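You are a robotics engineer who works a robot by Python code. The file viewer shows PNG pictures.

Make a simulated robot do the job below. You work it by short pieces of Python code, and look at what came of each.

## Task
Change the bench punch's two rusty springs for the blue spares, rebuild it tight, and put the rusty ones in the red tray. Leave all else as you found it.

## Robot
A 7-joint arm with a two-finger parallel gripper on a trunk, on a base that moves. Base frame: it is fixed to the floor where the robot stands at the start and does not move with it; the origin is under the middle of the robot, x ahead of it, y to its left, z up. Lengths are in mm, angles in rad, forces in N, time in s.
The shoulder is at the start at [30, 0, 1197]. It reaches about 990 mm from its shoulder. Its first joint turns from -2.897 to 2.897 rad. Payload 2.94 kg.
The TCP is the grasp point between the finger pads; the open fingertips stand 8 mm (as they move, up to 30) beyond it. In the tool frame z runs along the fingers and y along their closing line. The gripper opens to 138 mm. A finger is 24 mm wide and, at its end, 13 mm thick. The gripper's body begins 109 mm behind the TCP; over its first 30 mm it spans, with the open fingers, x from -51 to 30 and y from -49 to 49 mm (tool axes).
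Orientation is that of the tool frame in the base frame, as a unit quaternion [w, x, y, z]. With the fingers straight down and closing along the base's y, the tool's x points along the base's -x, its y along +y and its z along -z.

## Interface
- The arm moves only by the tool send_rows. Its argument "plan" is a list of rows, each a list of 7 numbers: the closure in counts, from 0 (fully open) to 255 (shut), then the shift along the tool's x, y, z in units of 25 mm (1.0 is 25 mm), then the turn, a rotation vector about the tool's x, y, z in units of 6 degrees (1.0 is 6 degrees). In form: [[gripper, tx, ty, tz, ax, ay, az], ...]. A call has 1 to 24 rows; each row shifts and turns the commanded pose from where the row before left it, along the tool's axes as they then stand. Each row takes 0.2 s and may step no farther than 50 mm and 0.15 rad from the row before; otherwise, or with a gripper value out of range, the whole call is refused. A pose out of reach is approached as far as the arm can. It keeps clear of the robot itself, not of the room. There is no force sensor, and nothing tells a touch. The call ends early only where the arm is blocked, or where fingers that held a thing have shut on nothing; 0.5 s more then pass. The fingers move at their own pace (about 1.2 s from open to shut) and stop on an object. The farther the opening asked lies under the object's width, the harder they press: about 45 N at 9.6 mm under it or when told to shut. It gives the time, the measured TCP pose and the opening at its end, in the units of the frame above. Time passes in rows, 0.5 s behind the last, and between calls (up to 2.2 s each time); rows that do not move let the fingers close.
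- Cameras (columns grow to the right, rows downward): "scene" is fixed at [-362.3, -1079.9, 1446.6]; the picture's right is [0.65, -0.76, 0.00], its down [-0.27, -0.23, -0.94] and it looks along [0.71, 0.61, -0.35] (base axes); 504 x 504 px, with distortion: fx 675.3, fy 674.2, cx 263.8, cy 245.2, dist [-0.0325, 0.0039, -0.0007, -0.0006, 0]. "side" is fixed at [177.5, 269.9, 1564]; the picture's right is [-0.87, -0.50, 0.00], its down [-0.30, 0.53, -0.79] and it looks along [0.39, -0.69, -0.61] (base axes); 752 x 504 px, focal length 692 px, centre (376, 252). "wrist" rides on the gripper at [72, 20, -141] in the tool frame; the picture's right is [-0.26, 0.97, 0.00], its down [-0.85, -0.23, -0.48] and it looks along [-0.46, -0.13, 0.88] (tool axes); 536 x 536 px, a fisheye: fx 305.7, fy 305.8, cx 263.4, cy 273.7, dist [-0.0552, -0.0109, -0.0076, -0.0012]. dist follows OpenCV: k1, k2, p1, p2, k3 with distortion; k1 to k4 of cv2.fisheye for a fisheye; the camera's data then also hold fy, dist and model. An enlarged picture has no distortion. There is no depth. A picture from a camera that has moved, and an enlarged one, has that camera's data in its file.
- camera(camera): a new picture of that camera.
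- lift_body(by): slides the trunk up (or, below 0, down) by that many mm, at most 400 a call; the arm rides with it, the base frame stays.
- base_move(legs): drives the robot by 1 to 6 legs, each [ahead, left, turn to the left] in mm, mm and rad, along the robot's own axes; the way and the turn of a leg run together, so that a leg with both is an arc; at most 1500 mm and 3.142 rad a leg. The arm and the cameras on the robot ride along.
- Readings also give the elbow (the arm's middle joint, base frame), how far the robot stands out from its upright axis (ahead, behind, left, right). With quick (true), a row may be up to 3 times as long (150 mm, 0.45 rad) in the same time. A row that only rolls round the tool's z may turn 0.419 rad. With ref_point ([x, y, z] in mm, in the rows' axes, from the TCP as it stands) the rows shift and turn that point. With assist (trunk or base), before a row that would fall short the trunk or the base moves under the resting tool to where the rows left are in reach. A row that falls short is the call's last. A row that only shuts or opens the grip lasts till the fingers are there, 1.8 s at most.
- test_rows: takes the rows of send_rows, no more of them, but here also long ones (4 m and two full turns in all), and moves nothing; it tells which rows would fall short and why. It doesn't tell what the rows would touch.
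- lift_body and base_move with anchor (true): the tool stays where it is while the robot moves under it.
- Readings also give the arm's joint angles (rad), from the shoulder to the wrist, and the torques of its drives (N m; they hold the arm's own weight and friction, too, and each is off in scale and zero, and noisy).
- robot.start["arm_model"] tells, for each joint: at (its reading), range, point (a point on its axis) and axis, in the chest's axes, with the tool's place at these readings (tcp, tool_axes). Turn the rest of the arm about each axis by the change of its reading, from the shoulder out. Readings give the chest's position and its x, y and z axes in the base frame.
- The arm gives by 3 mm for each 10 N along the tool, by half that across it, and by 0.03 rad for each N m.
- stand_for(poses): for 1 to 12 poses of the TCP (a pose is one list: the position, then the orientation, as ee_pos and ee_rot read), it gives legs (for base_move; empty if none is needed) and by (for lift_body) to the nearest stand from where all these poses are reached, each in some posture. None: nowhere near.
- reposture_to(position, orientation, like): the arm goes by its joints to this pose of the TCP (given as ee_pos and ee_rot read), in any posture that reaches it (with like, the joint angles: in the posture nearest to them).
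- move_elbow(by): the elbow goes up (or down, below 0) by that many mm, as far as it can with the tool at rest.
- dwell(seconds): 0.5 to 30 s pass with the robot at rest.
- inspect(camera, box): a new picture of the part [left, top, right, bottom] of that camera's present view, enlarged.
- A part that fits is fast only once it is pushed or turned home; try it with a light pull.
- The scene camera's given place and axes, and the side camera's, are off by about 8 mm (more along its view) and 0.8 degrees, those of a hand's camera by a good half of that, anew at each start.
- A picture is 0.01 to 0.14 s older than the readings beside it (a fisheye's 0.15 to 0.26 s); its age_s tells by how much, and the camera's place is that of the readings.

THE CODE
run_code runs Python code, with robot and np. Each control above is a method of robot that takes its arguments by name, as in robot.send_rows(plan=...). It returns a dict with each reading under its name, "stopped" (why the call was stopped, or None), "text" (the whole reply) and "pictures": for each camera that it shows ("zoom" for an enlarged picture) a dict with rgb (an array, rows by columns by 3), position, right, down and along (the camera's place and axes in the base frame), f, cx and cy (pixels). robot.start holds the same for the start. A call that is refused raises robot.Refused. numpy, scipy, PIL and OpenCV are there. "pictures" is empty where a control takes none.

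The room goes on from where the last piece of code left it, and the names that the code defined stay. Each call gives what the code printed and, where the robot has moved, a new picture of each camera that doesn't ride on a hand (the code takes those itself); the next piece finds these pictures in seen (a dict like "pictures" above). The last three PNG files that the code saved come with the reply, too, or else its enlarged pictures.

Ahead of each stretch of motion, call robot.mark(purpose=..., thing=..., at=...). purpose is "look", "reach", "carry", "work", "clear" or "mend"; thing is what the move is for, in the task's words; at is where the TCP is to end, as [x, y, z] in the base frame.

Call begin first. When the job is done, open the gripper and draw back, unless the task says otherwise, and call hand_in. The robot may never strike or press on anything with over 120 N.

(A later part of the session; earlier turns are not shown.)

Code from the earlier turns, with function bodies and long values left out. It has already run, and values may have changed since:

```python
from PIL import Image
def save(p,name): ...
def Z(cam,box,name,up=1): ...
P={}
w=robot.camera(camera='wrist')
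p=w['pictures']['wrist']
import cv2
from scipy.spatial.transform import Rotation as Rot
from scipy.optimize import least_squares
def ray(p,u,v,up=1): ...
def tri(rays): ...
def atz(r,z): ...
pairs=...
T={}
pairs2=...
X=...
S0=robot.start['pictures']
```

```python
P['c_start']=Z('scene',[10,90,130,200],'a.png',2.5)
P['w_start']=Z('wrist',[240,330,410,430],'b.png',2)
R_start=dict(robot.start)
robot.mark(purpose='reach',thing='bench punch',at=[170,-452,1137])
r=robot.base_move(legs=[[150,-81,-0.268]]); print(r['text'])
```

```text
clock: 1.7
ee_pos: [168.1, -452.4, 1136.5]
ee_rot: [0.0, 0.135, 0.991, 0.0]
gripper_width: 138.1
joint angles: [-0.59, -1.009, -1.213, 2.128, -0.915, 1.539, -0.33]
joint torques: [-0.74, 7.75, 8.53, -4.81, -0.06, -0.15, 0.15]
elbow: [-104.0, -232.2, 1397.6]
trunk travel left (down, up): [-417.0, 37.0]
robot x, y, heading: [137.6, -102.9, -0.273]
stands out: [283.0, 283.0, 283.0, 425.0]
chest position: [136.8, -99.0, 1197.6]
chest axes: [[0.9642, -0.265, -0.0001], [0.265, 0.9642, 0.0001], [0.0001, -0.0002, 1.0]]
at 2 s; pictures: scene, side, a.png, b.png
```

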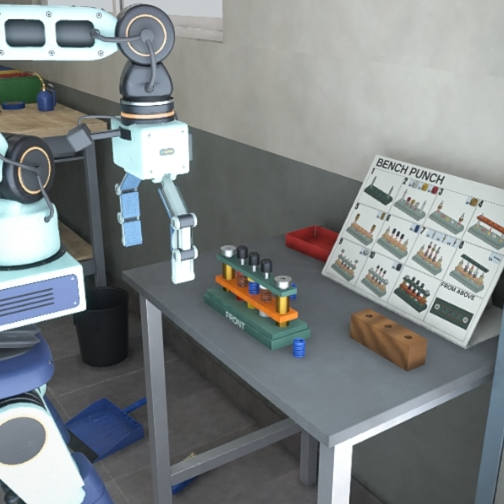

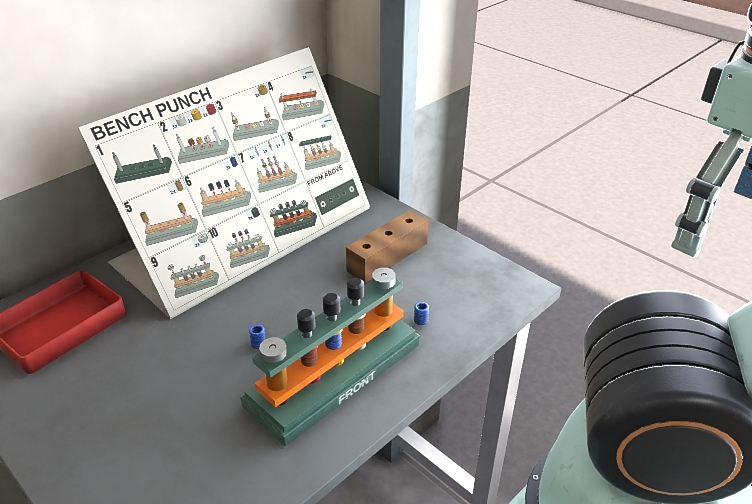

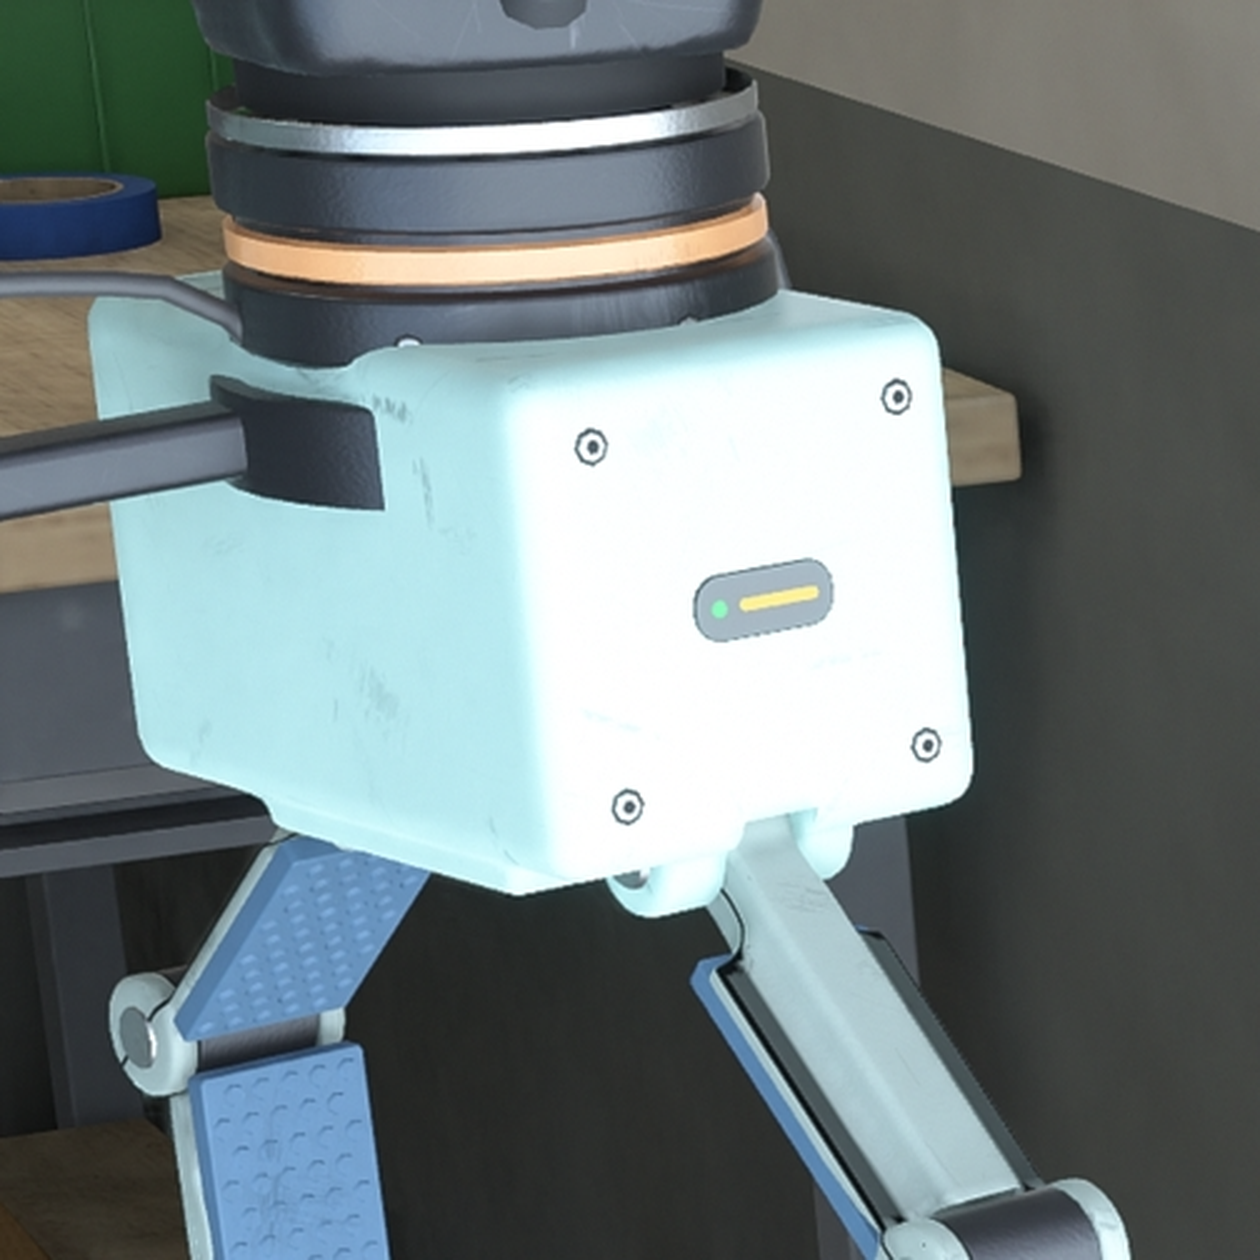

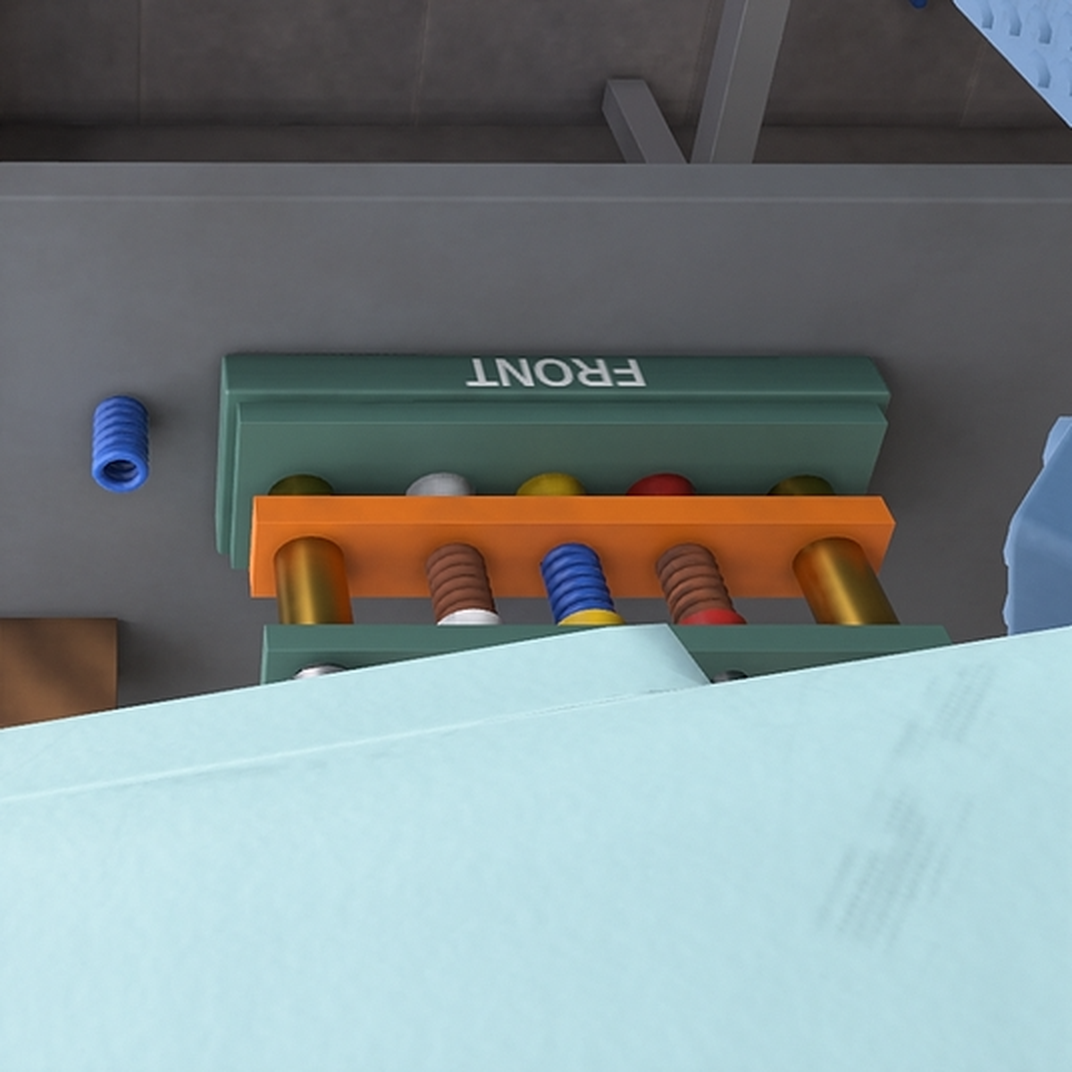

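```python
last=r
R_1=dict(r)
P['c_1']=Z('scene',[105,110,205,210],'a.png',2)
P['s_1']=Z('side',[626,50,752,160],'b.png',1.6)
P['w_1']=Z('wrist',[290,320,440,430],'c.png',2)
TH=-0.2662
Rw=Rot.from_euler('z',TH).as_matrix()   # work -> base
def W(x): return Rw.T@np.array(x,float)
def B(x): return Rw@np.array(x,float)
def q2R(q): return Rot.from_quat([q[1],q[2],q[3],q[0]]).as_matrix()
def R2q(R): q=Rot.from_matrix(R).as_quat(); return [q[3],q[0],q[1],q[2]]
Rdown=np.diag([-1.,1,-1])
def ori(yaw): return Rw@Rot.from_euler('z',yaw,degrees=True).as_matrix()@Rdown   # yaw 0: closing along v
for k in T: print(k,W(T[k]))
def rows_from(poses,p,R):
    rows=[]
    for (pp,RR,g) in poses:
        d=R.T@(pp-p)/25; a=Rot.from_matrix(R.T@RR).as_rotvec()/np.radians(6)
        rows.append([float(g),*map(float,d),*map(float,a)]); p,R=pp,RR
    return rows
cmd=dict(p=np.array(r['ee_pos']),R=q2R(r['ee_rot']),g=0)
for yaw in (90,-90):
    poses=[(cmd['p']+(B([606,-160,1040])-cmd['p'])*s,ori(yaw*s),0) for s in np.linspace(0,1,15)[1:]]
    t=robot.test_rows(plan=rows_from(poses,cmd['p'],cmd['R'])); print(yaw,t['text'],[k for k in t])
```

```text
nutL [606.29 -22.25 956.9 ]
nutR [ 606.29 -214.69  956.73]
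kR [606.08 -76.65 976.6 ]
kY [ 606.25 -118.99  976.48]
kW [ 606.26 -161.43  976.61]
tp_FL [589.47  -2.61 940.54]
tp_FR [ 589.2  -234.27  939.86]
or_FL [586.06  -2.18 891.62]
or_FR [ 586.23 -234.14  891.28]
b2_FL [565.77   2.65 863.17]
b2_FR [ 566.16 -238.86  862.78]
b0_FL [560.83   7.26 833.97]
b0_FR [ 561.51 -243.75  834.14]
sp1 [ 593.96 -283.18  862.63]
sp2 [729.06 -78.71 862.48]
h1 [ 737.79 -309.16  883.24]
h2 [ 737.81 -359.56  883.13]
h3 [ 737.82 -410.02  882.96]
w_FL [ 715.69 -284.86  883.13]
w_BL [ 759.62 -284.11  883.09]
w_FR [ 715.81 -435.28  882.88]
w_BR [ 759.55 -435.11  882.9 ]
w0_FR [ 715.91 -435.12  832.85]
90 every row is in reach ['stopped', 'text', 'every row is in reach', 'pictures']
-90 every row is in reach ['stopped', 'text', 'every row is in reach', 'pictures']
at 2 s; pictures: scene, side, a.png, b.png, c.png
```

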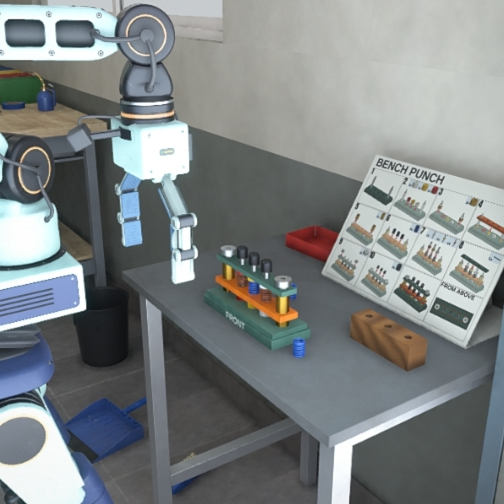

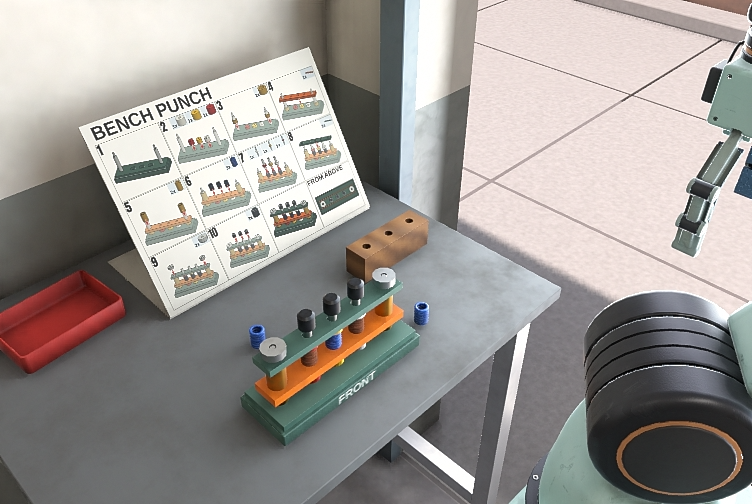

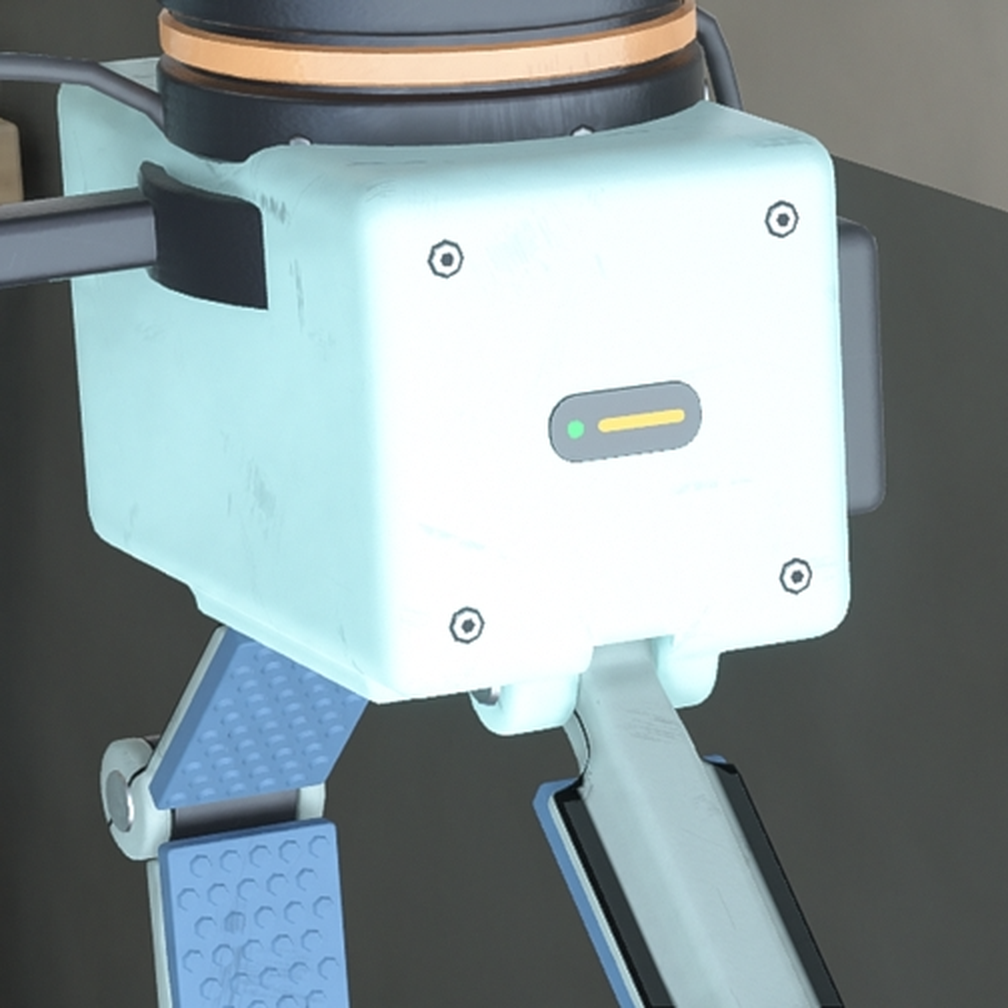

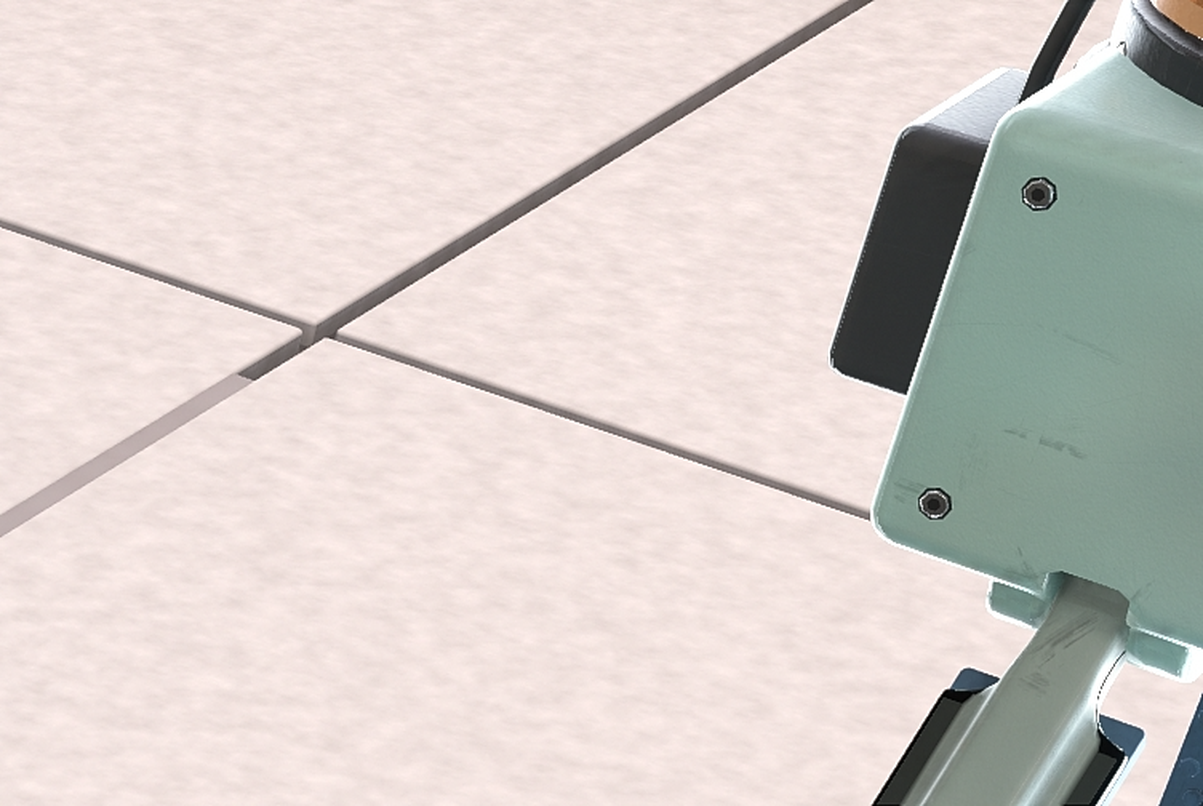

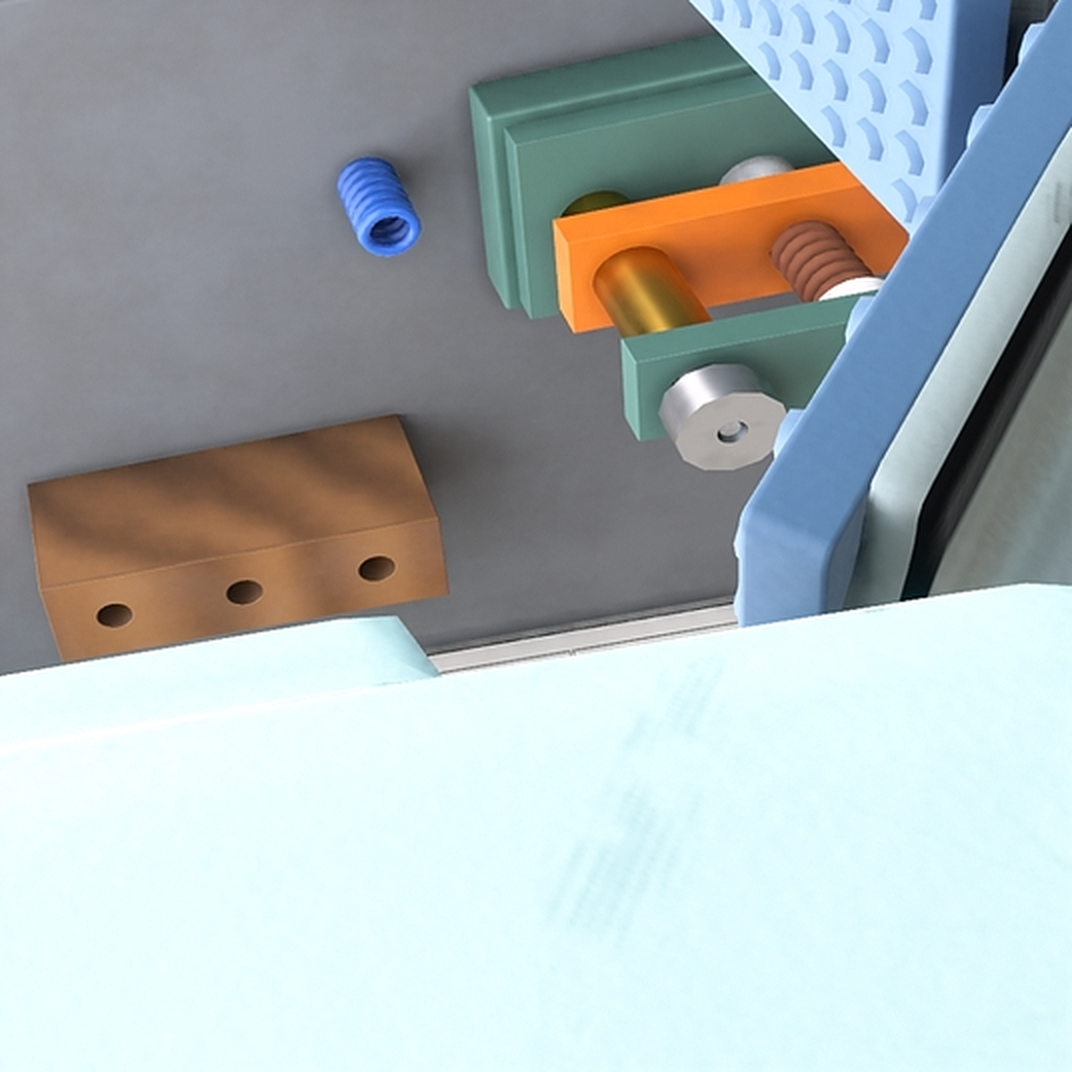

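```python
def ori(yaw,tilt=0): return Rw@Rot.from_euler('z',yaw,degrees=True).as_matrix()@Rot.from_euler('y',-tilt,degrees=True).as_matrix()@Rdown
cmd['s']=np.array([*W(cmd['p']),0.,0.])   # u,v,z,yaw,tilt
LOG=[]
def plan(wps,s0=None,g0=None,acc=18.):
    """wps: dict(p=,yaw=,tilt=,g=,v=mm/row,r=blend,w=deg/row); returns list of (state,g)"""
    s=np.array(cmd['s'] if s0 is None else s0,float); g=cmd['g'] if g0 is None else g0
    S=[s.copy()];G=[];V=[];Rr=[];Wv=[]
    for w in wps:
        s=s.copy()
        if 'p' in w: s[:3]=w['p']
        if 'd' in w: s[:3]+=np.array(w['d'],float)
        if 'z' in w: s[2]=w['z']
        if 'yaw' in w: s[3]=w['yaw']
        if 'tilt' in w: s[4]=w['tilt']
        g=w.get('g',g); S.append(s);G.append(g);V.append(w.get('v',45));Rr.append(w.get('r',0));Wv.append(w.get('w',8.2))
    pts=[S[0]];seg=[0];n=len(wps);cur=S[0]
    for i in range(n):
        a,b=S[i],S[i+1];L=np.linalg.norm((b-a)[:3])
        if i<n-1 and Rr[i]>0 and L>1e-6:
            c=S[i+2];L2=np.linalg.norm((c-b)[:3])
            f1=min(Rr[i]/L,np.linalg.norm((b-cur)[:3])/L); f2=min(Rr[i]/max(L2,1e-6),0.5 if (i<n-2 and Rr[i+1]>0) else 1)
            e=b+(a-b)*f1; f=b+(c-b)*f2
            for t in np.linspace(0,1,60)[1:]: pts.append(cur+(e-cur)*t);seg.append(i)
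            for t in np.linspace(0,1,60)[1:]: pts.append((1-t)**2*e+2*t*(1-t)*b+t*t*f);seg.append(i if t<.5 else i+1)
            cur=f
        else:
            for t in np.linspace(0,1,100)[1:]: pts.append(cur+(b-cur)*t);seg.append(i)
            cur=b
    pts=np.array(pts);seg=np.array(seg);D=np.diff(pts,axis=0)
    dl=np.linalg.norm(D[:,:3],axis=1);da=np.linalg.norm(D[:,3:],axis=1)
    ds=np.maximum(np.maximum(dl,da*45/np.array(Wv)[seg[1:]]),1e-9)
    tmin=np.maximum(np.maximum(dl/np.array(V)[seg[1:]],da/np.array(Wv)[seg[1:]]),1e-11)
    vm=ds/tmin; v=np.r_[2.,np.minimum(vm[:-1],vm[1:]),2.]
    for i in range(len(ds)): v[i+1]=min(v[i+1],np.sqrt(v[i]**2+2*acc*ds[i]))
    for i in range(len(ds)-1,-1,-1): v[i]=min(v[i],np.sqrt(v[i+1]**2+2*acc*ds[i]))
    t=np.r_[0,np.cumsum(np.maximum(2*ds/(v[:-1]+v[1:]),tmin))]
    N=max(1,int(np.ceil(t[-1]-1e-6)));out=[]
    for tt in np.linspace(0,t[-1],N+1)[1:]:
        st=np.array([np.interp(tt,t,pts[:,k]) for k in range(5)])
        out.append((st,G[seg[min(np.searchsorted(t,tt),len(seg)-1)]]))
    return out
def mkrows(sts): return rows_from([(B(s[:3]),ori(s[3],s[4]),g) for s,g in sts],cmd['p'],cmd['R'])
def report(r):
    e=W(r['ee_pos']); dR=Rot.from_matrix(Rw.T@q2R(r['ee_rot'])@cmd['R'].T@Rw).as_rotvec()
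    print('t',r['clock'],'cmd',cmd['s'],'g',cmd['g'],'| err',e-cmd['s'][:3],'rot(deg)',np.degrees(dR),'w',r['gripper_width'],'stop',r['stopped'])
    print('   q',r['joint angles'],'tau',r['joint torques'],'trunk',r['trunk travel left (down, up)'][1])
def run(sts,quiet=False):
    global last
    nc=int(np.ceil(len(sts)/24)); k=int(np.ceil(len(sts)/nc))
    for i in range(0,len(sts),k):
        ch=sts[i:i+k]
        last=robot.send_rows(plan=mkrows(ch))
        s,g=ch[-1]; cmd.update(p=B(s[:3]),R=ori(s[3],s[4]),g=g,s=s.copy())
        LOG.append((s.copy(),g,{k:v for k,v in last.items() if k!='pictures'}))
        if not quiet or last['stopped']: report(last)
        if last['stopped']: print(last['text']); raise RuntimeError('stopped')
    return last
def go(*wps,**k): return run(plan(list(wps),**k))
def grip(g,n=1): return run([(cmd['s'].copy(),g)]*n)
def mark(purpose,thing,p): robot.mark(purpose=purpose,thing=thing,at=[float(round(x,1)) for x in B(p[:3])])
sts=plan([dict(p=[606.3,-161.4,1085],yaw=90,g=170,r=45),dict(z=1030)])
print(len(sts),np.abs(np.array(mkrows(sts))).max(0))
mark('reach','right punch knob',[606.3,-161.4,1030])
run(sts); print(last['pictures'].keys())
```

```text
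15 [170.     1.36   0.87   1.     0.     0.     1.28]
t 5.0 cmd [ 606.3 -161.4 1030.    90.     0. ] g 170 | err [-0.85  1.65  0.3 ] rot(deg) [0.07 0.09 0.14] w 45.8 stop None
   q [-1.881, -1.094, -1.592, 2.0, -1.14, 1.361, -0.887] tau [-0.13, 11.1, 9.2, -3.5, -0.13, -0.26, 0.13] trunk 37.0
dict_keys([])
at 5 s; pictures: scene, side
```

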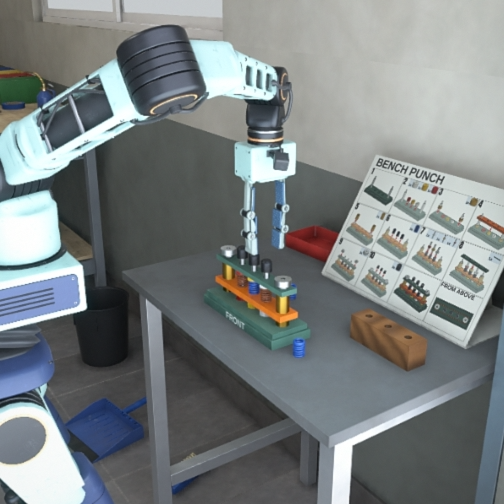

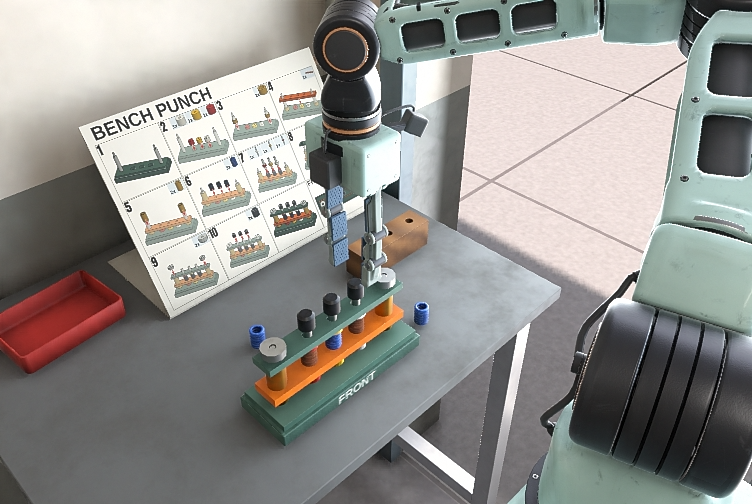

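```python
R_2=dict(last)
P['s_2f']=Z('side',[295,215,420,305],'a.png',2)
P['c_2f']=Z('scene',[222,195,306,279],'b.png',2)
P['w_2']=Z('wrist',[165,140,365,340],'c.png',2)
```

```text
at 5 s; pictures: a.png, b.png, c.png
```

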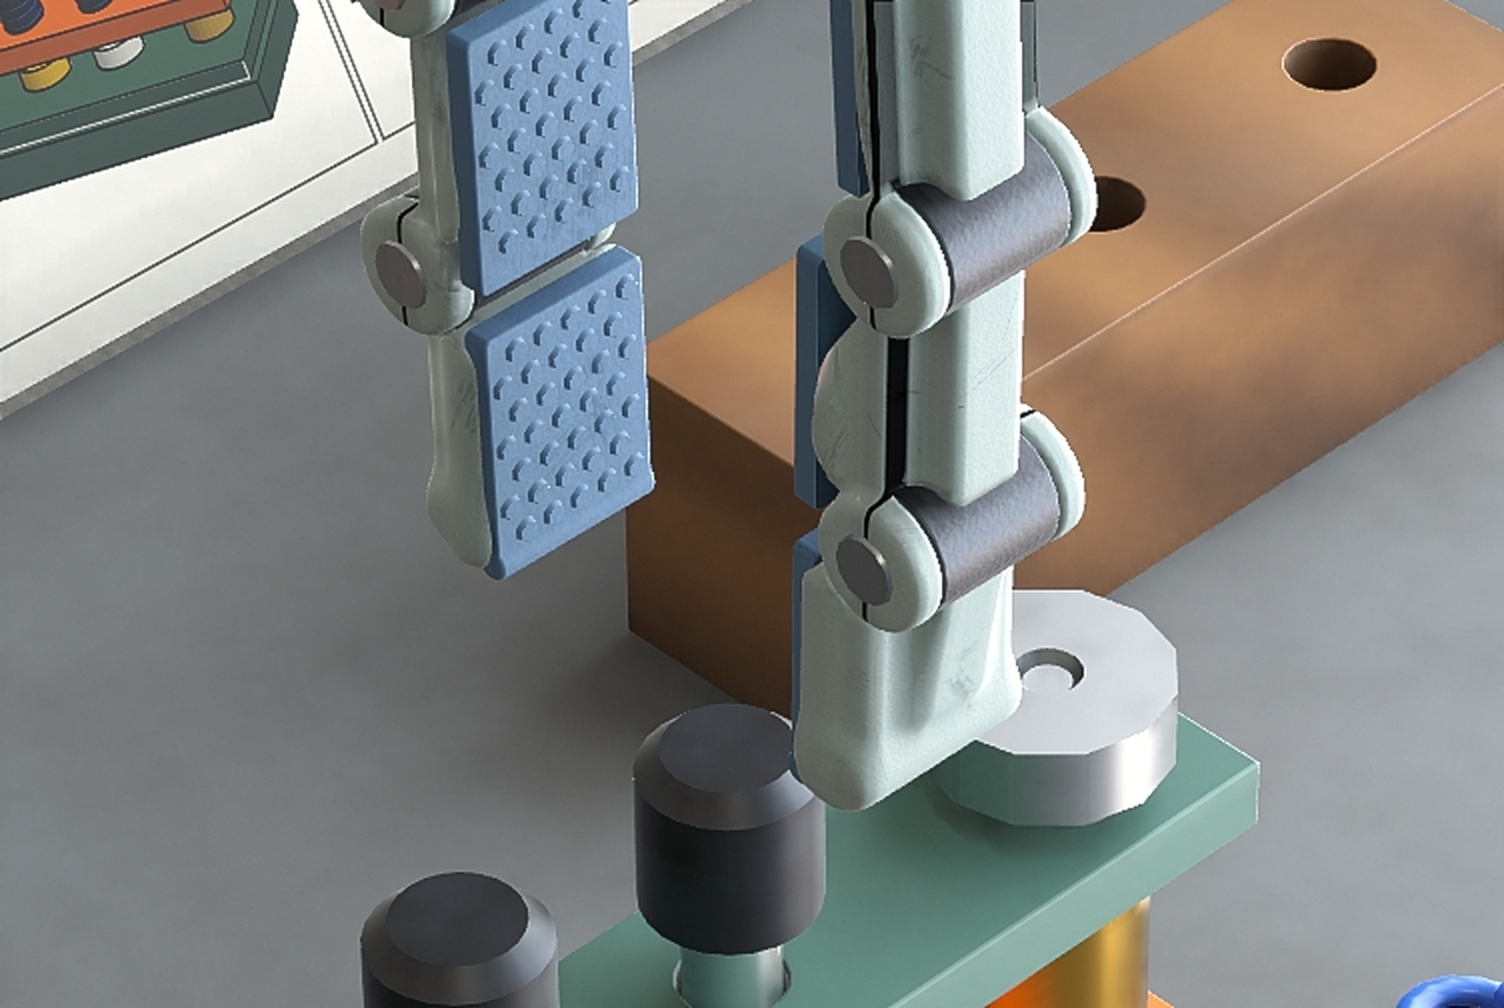

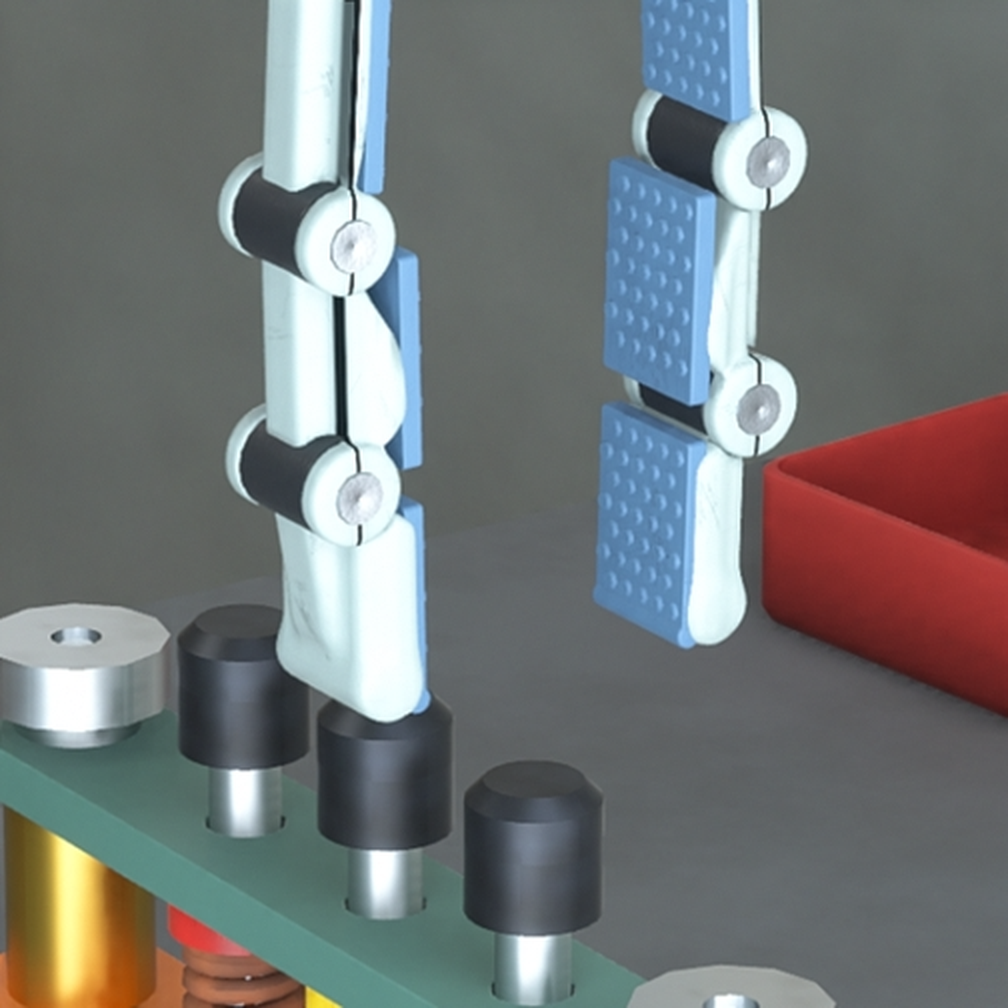

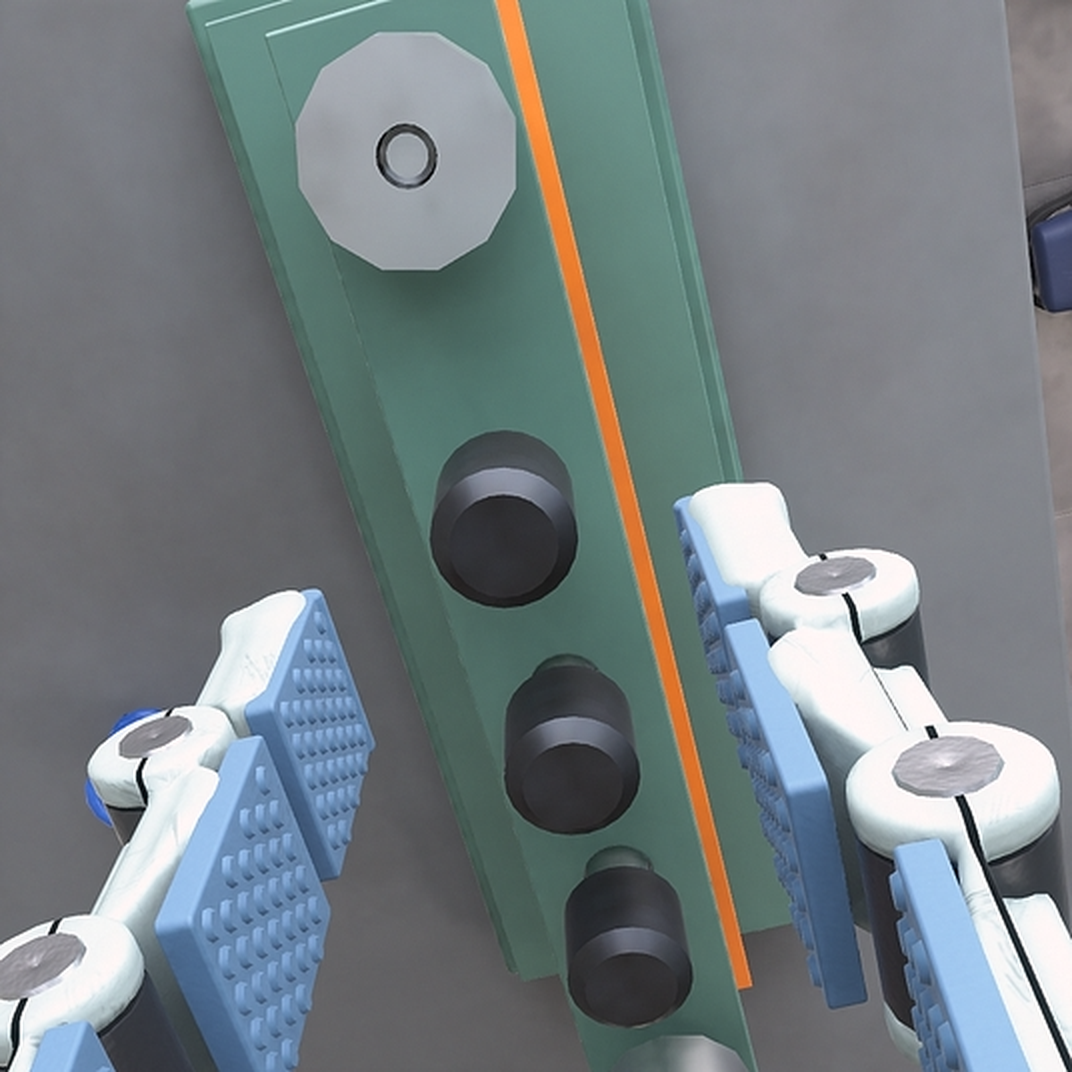

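```python
P['s_2']=Z('side',[300,115,425,205],'a.png',2)
P['c_2']=Z('scene',[222,120,306,204],'b.png',2)
w=robot.camera(camera='wrist');P['w_2full']=w['pictures']['wrist'];Image.fromarray(P['w_2full']['rgb']).resize((1072,1072),Image.LANCZOS).save('c.png')
print({k:v for k,v in w.items() if k!='pictures'}); print({k:v for k,v in P['w_2'].items() if k!='rgb'});print({k:v for k,v in P['w_2full'].items() if k!='rgb'}); print(last['text'])
```

```text
{'stopped': None, 'text': 'taken', 'taken': ''}
{'position': array([ 504. , -378.8, 1173.7]), 'right': array([-0.86,  0.51,  0.  ]), 'down': array([0.45, 0.76, 0.48]), 'along': array([ 0.24,  0.41, -0.88]), 'f': 719.8, 'cx': 263.0, 'cy': 364.1, 'age_s': 0.23}
{'position': array([ 504. , -378.8, 1173.7]), 'right': array([-0.86,  0.51,  0.  ]), 'down': array([0.45, 0.76, 0.48]), 'along': array([ 0.24,  0.41, -0.88]), 'f': 305.7, 'cx': 263.4, 'cy': 273.7, 'fy': 305.8, 'dist': array([-0.06, -0.01, -0.01, -0.  ]), 'model': 'fisheye', 'age_s': 0.23}
clock: 5.0
ee_pos: [542.1, -313.4, 1030.3]
ee_rot: [0.0, -0.608, 0.794, 0.001]
gripper_width: 45.8
joint angles: [-1.881, -1.094, -1.592, 2.0, -1.14, 1.361, -0.887]
joint torques: [-0.13, 11.1, 9.2, -3.5, -0.13, -0.26, 0.13]
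elbow: [214.7, -425.5, 1357.7]
joints allow a turn about the tool's z of: [4.538, -2.094]
trunk travel left (down, up): [-417.0, 37.0]
robot x, y, heading: [138.1, -103.3, -0.273]
stands out: [496.0, 283.0, 283.0, 371.0]
chest position: [137.3, -99.3, 1198.0]
chest axes: [[0.9641, -0.2654, -0.0001], [0.2654, 0.9641, 0.0], [0.0001, 0.0, 1.0]]
at 5 s; pictures: a.png, b.png, c.png
```

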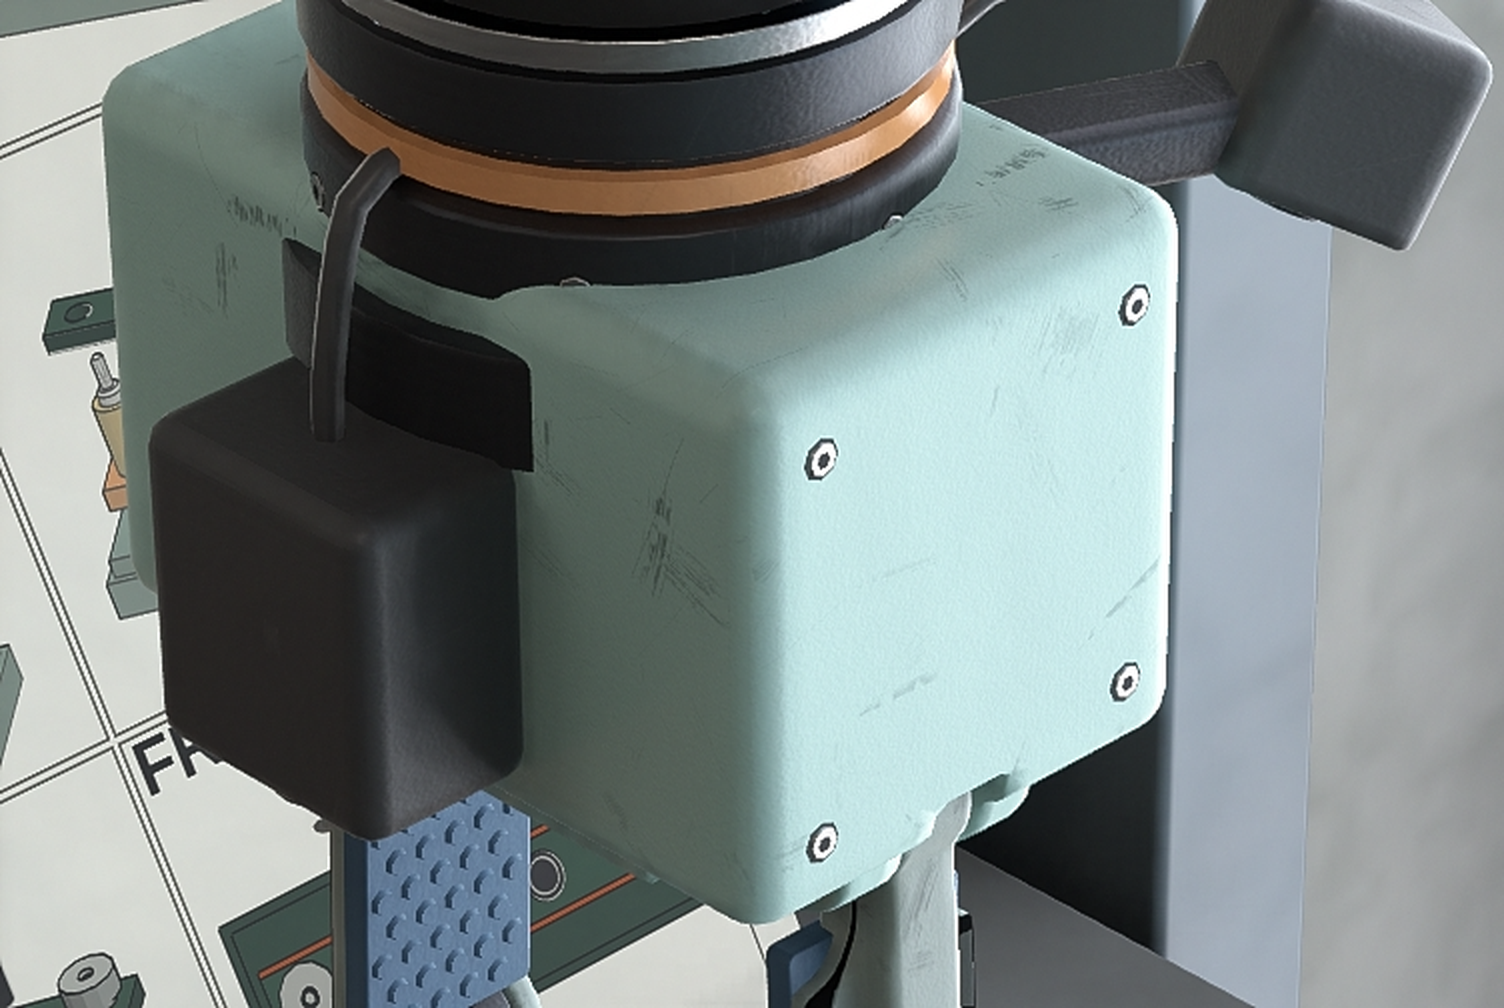

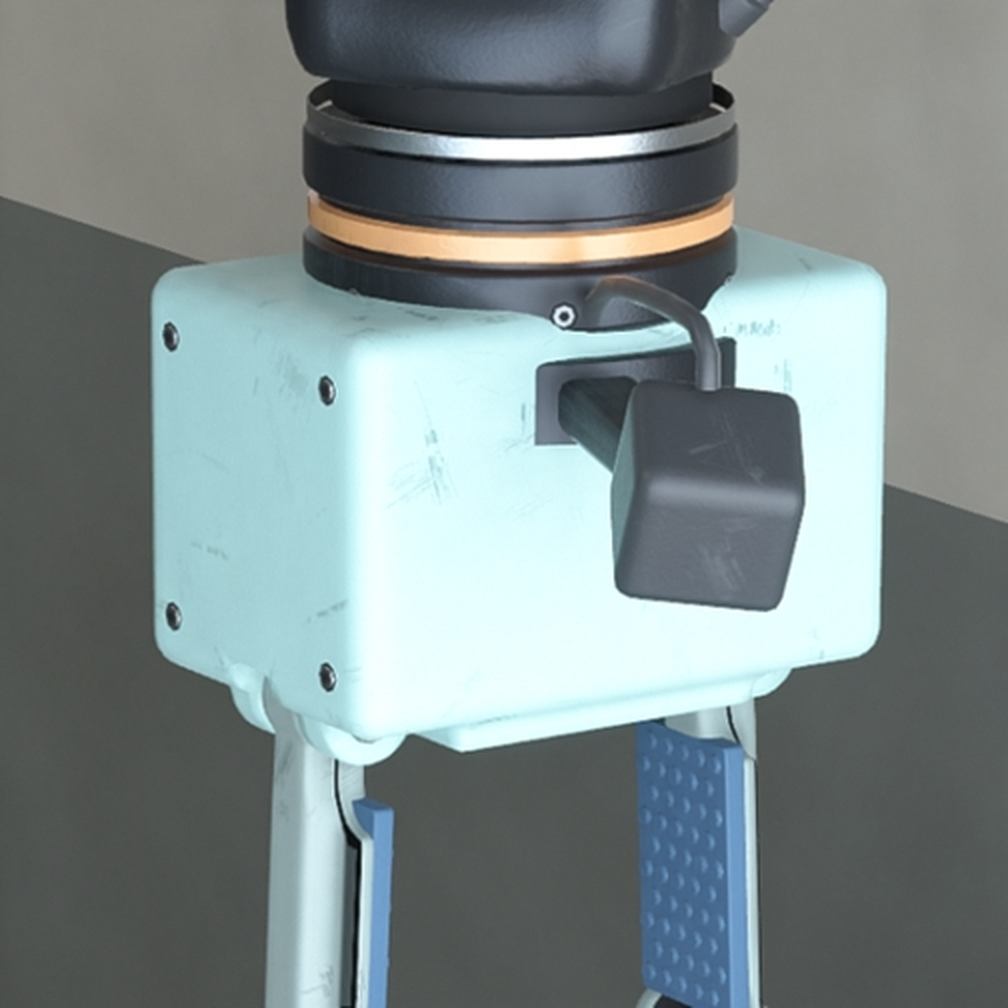

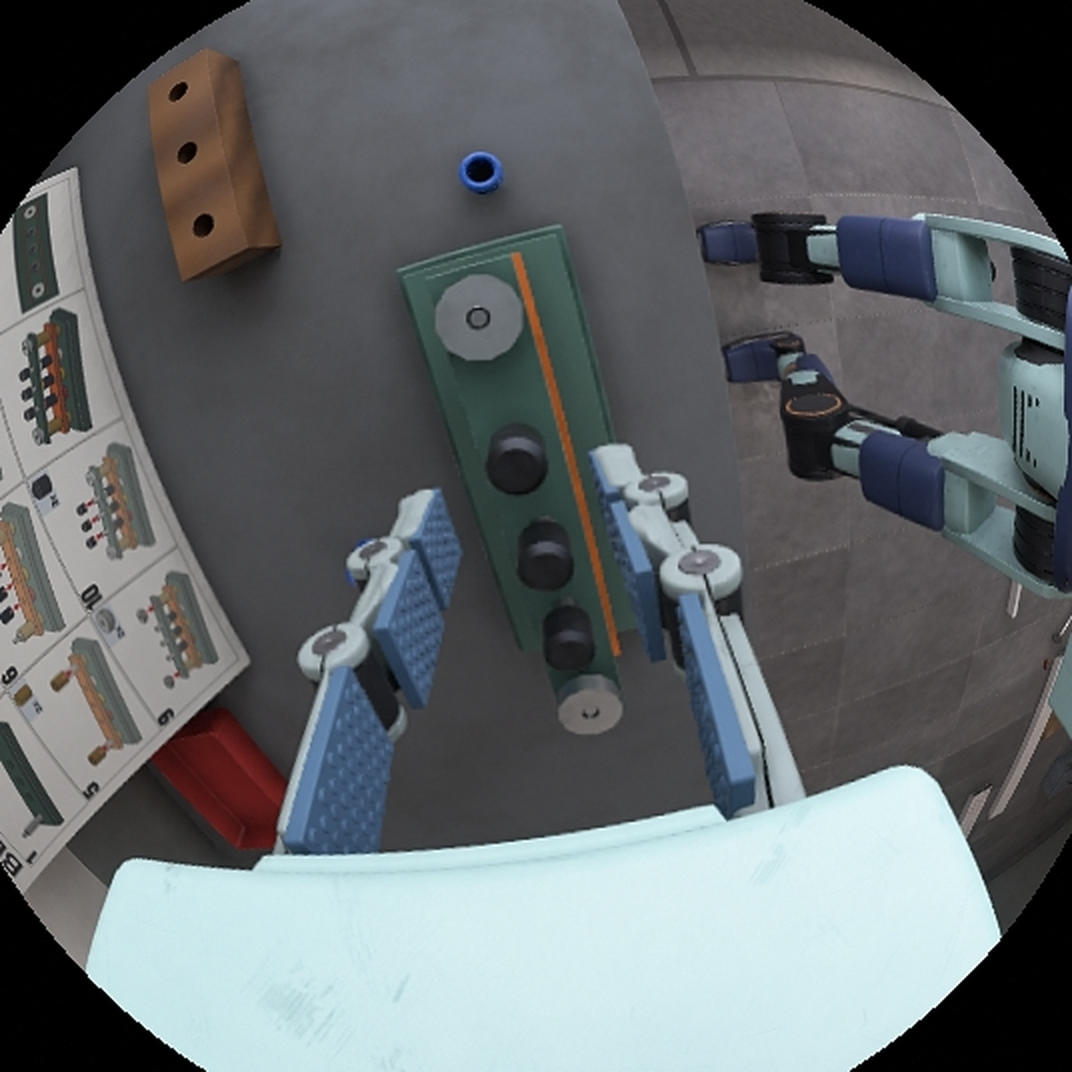

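```python
def camR(p):
    M=np.array([p['right'],p['down'],p['along']],float).T; U,_,Vt=np.linalg.svd(M); return U@Vt
def nxy(p,u,v,up):
    o,d=ray(p,u,v,up); c=np.linalg.solve(np.array([p['right'],p['down'],p['along']],float).T,d); return c[:2]/c[2]
POSES={0:R_start,1:R_1,2:R_2}
ms=[(q2R(POSES[i]['ee_rot']).T@(P[k]['position']-np.array(POSES[i]['ee_pos'])),q2R(POSES[i]['ee_rot']).T@camR(P[k])) for i,k in ((0,'w_start'),(1,'w_1'),(2,'w_2'))]
print([m[0] for m in ms])
NOM={'scene':(W(P['c1']['position']),Rw.T@camR(P['c1'])),'side':(W(P['s1']['position']),Rw.T@camR(P['s1'])),
     'wrist':(np.mean([m[0] for m in ms],0),Rot.from_matrix([m[1] for m in ms]).mean().as_matrix())}
OBS=[]
def add(cam,key,up,pose,d,sig=1.2):
    for n,(u,v) in d.items(): OBS.append((cam,pose,n,nxy(P[key],u,v,up),P[key]['f']*up/sig))
add('side','s1',2,None,{k:a for k,(a,b) in pairs.items() if k[:2] not in('b0',) and k!='sp2'});add('scene','c1',2.5,None,{k:b for k,(a,b) in pairs.items() if k[:2]!='b0' and k!='sp2'})
add('side','s2',1.6,None,{k:a for k,(a,b) in pairs2.items()});add('scene','c2',2,None,{k:b for k,(a,b) in pairs2.items()})
add('scene','c_start',2.5,0,{('S',1,-1,0):(592,447),('S',-1,-1,0):(898,397),('S',1,-1,1):(629,807),('S',-1,-1,1):(928,746)})
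add('scene','c_1',2,1,{('S',1,-1,0):(447,259),('S',-1,-1,0):(783,219),('S',1,-1,1):(468,626),('S',-1,-1,1):(797,577)})
add('side','s_1',1.6,1,{('S',-1,1,0):(1038,194),('S',-1,1,1):(934,504)})
add('side','s_2',2,2,{('S',-1,1,0):(823,460),('S',1,1,0):(1137,305),('S',-1,1,1):(824,845),('S',1,1,1):(1128,683)})
add('scene','c_2',2,2,{('S',-1,1,0):(169,337),('S',1,1,0):(326,391),('S',-1,1,1):(172,617),('S',1,1,1):(326,678)})
add('side','s_2f',2,2,{('P',-1,1,0):(868,272),('P',-1,1,1):(863,569),('P',-1,-1,1):(401,274),'kW':(728,748),'nutR':(1049,672),'h3':(1329,64),'tp_FR':(1259,763)})
add('scene','c_2f',2,2,{('P',1,1,0):(353,246),('P',1,1,1):(360,497),('P',1,-1,0):(768,161),('P',1,-1,1):(759,408),'kW':(534,779),'nutL':(76,636)})
add('wrist','w_2',2,2,{('P',1,1,1):(835,576),('P',1,1,0):(947,767),('P',1,-1,1):(156,737),'nutR':(406,156),'kW':(503,549),'kY':(572,788),'kR':(630,988)})
add('wrist','w_2full',2,2,{'sp1':(481,171),'h1':(203,225),'h2':(187,152),'h3':(178,91),'nutL':(590,712)},1.0)
add('wrist','w_start',2,0,{'or_FL':(894,519),'b2_FL':(887,419),'sp1':(120,470)},2)
add('wrist','w_1',2,1,{'h1':(377,568),'h2':(245,592),'h3':(114,615),'nutR':(732,431),'sp1':(387,231),'w_FL':(438,517)},1.5)
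LEVEL=[('nutL','nutR'),('kR','kW'),('tp_FL','tp_FR'),('or_FL','or_FR'),('b2_FL','b2_FR'),('h1','h3'),('w_FL','w_BL'),('w_FR','w_BR'),('w_FL','w_FR')]
X0={k:W(v) for k,v in T.items()}
def BA():
    global CAM,X,GP,TP
    names=sorted({o[2] for o in OBS if isinstance(o[2],str)}); pk=sorted({o[1] for o in OBS if o[1] is not None})
    def unpack(x):
        cam={};i=0
        for c in NOM: cam[c]=(NOM[c][0]+x[i:i+3],NOM[c][1]@Rot.from_rotvec(x[i+3:i+6]/1000).as_matrix()); i+=6
        tp={}
        for k in pk: tp[k]=(W(POSES[k]['ee_pos'])+x[i:i+3],Rot.from_rotvec(x[i+3:i+6]/1000).as_matrix()@Rw.T@q2R(POSES[k]['ee_rot'])); i+=6
        gp=np.array([23,49,-160,-118,14,35,-42,14,35,-4.])+x[i:i+10]; i+=10
        return cam,tp,gp,{n:X0[n]+x[i+3*j:i+3*j+3] for j,n in enumerate(names)}
    def res(x):
        cam,tp,gp,XX=unpack(x);out=[]
        for c,k,n,xy,wt in OBS:
            if isinstance(n,str): Y=XX[n]
            else:
                l=np.array([n[1]*gp[0],n[2]*gp[1],gp[2+n[3]]]) if n[0]=='S' else np.array([n[1]*gp[4+3*n[3]],n[2]*gp[5+3*n[3]],gp[6+3*n[3]]])
                Y=tp[k][0]+tp[k][1]@l
            if c=='wrist': Y=tp[k][1].T@(Y-tp[k][0])
            Y=cam[c][1].T@(Y-cam[c][0]); out+=list((Y[:2]/Y[2]-xy)*wt)
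        out+=list(x[:18]/np.array([8]*3+[12]*3+[8]*3+[12]*3+[4]*3+[8]*3))
        out+=list(x[18:18+6*len(pk)]/np.tile([.5]*3+[1.5]*3,len(pk)))
        out+=[(XX[a][2]-XX[b][2])/.15 for a,b in LEVEL]+list((XX['w_FR']-XX['w0_FR'])[:2]/.15)
        return np.array(out)
    s=least_squares(res,np.zeros(18+6*len(pk)+10+3*len(names)),loss='soft_l1',f_scale=2)
    CAM,TP,GP,X=unpack(s.x); rr=s.fun[:2*len(OBS)].reshape(-1,2)
    print('rms',np.sqrt((rr**2).mean()),[(o[:3],e) for o,e in zip(OBS,rr) if np.abs(e).max()>2]); print(s.x[:18+6*len(pk)].reshape(-1,6),GP)
BA()
for k in X: print(k,X[k])
print(TP[2][0])
```

```text
[array([  73.22,   18.3 , -141.55]), array([  73.14,   18.61, -142.  ]), array([  72.9 ,   19.96, -143.46])]
rms 0.7828539958249892 [(('side', 2, ('P', -1, -1, 1)), array([-1.17, -2.27])), (('wrist', 2, ('P', 1, -1, 1)), array([ 2.59, -2.39])), (('wrist', 2, 'kR'), array([0.44, 2.87])), (('wrist', 2, 'nutL'), array([1.25, 4.38])), (('wrist', 1, 'sp1'), array([2.45, 1.35]))]
[[ 11.79   1.54   5.35  -4.81  -4.21  -4.9 ]
 [  5.28 -10.49  -9.67   0.46  -3.5   -9.32]
 [  1.47   1.15  -0.87   9.59   6.88 -12.47]
 [ -0.05  -0.11  -0.35  -0.39   0.52  -1.26]
 [ -0.48   0.6    0.38   0.86   0.05   0.85]
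 [  0.48  -0.41  -0.01   0.94  -0.38   2.37]] [  21.02   48.11 -161.62 -119.49   12.74   38.25  -44.45   12.82   37.17   -4.33]
b2_FL [565.8   -2.4  864.49]
b2_FR [ 568.65 -240.96  864.47]
h1 [ 739.7  -309.63  884.2 ]
h2 [ 740.23 -359.54  884.24]
h3 [ 740.83 -409.48  884.17]
kR [606.52 -80.28 976.84]
kW [ 607.64 -163.33  976.89]
kY [ 607.06 -121.78  976.86]
nutL [606.26 -26.37 957.32]
nutR [ 608.13 -216.19  957.35]
or_FL [585.91  -6.91 892.63]
or_FR [ 588.49 -235.98  892.63]
sp1 [ 596.64 -284.7   864.04]
tp_FL [589.3   -7.05 941.14]
tp_FR [ 591.46 -236.05  941.14]
w0_FR [ 719.32 -434.77  834.45]
w_BL [ 761.04 -284.73  884.09]
w_BR [ 762.69 -434.32  884.09]
w_FL [ 717.53 -285.6   884.13]
w_FR [ 719.31 -434.72  884.11]
[ 605.93 -160.16 1030.29]
at 5 s; pictures: none, as the robot has not moved
```

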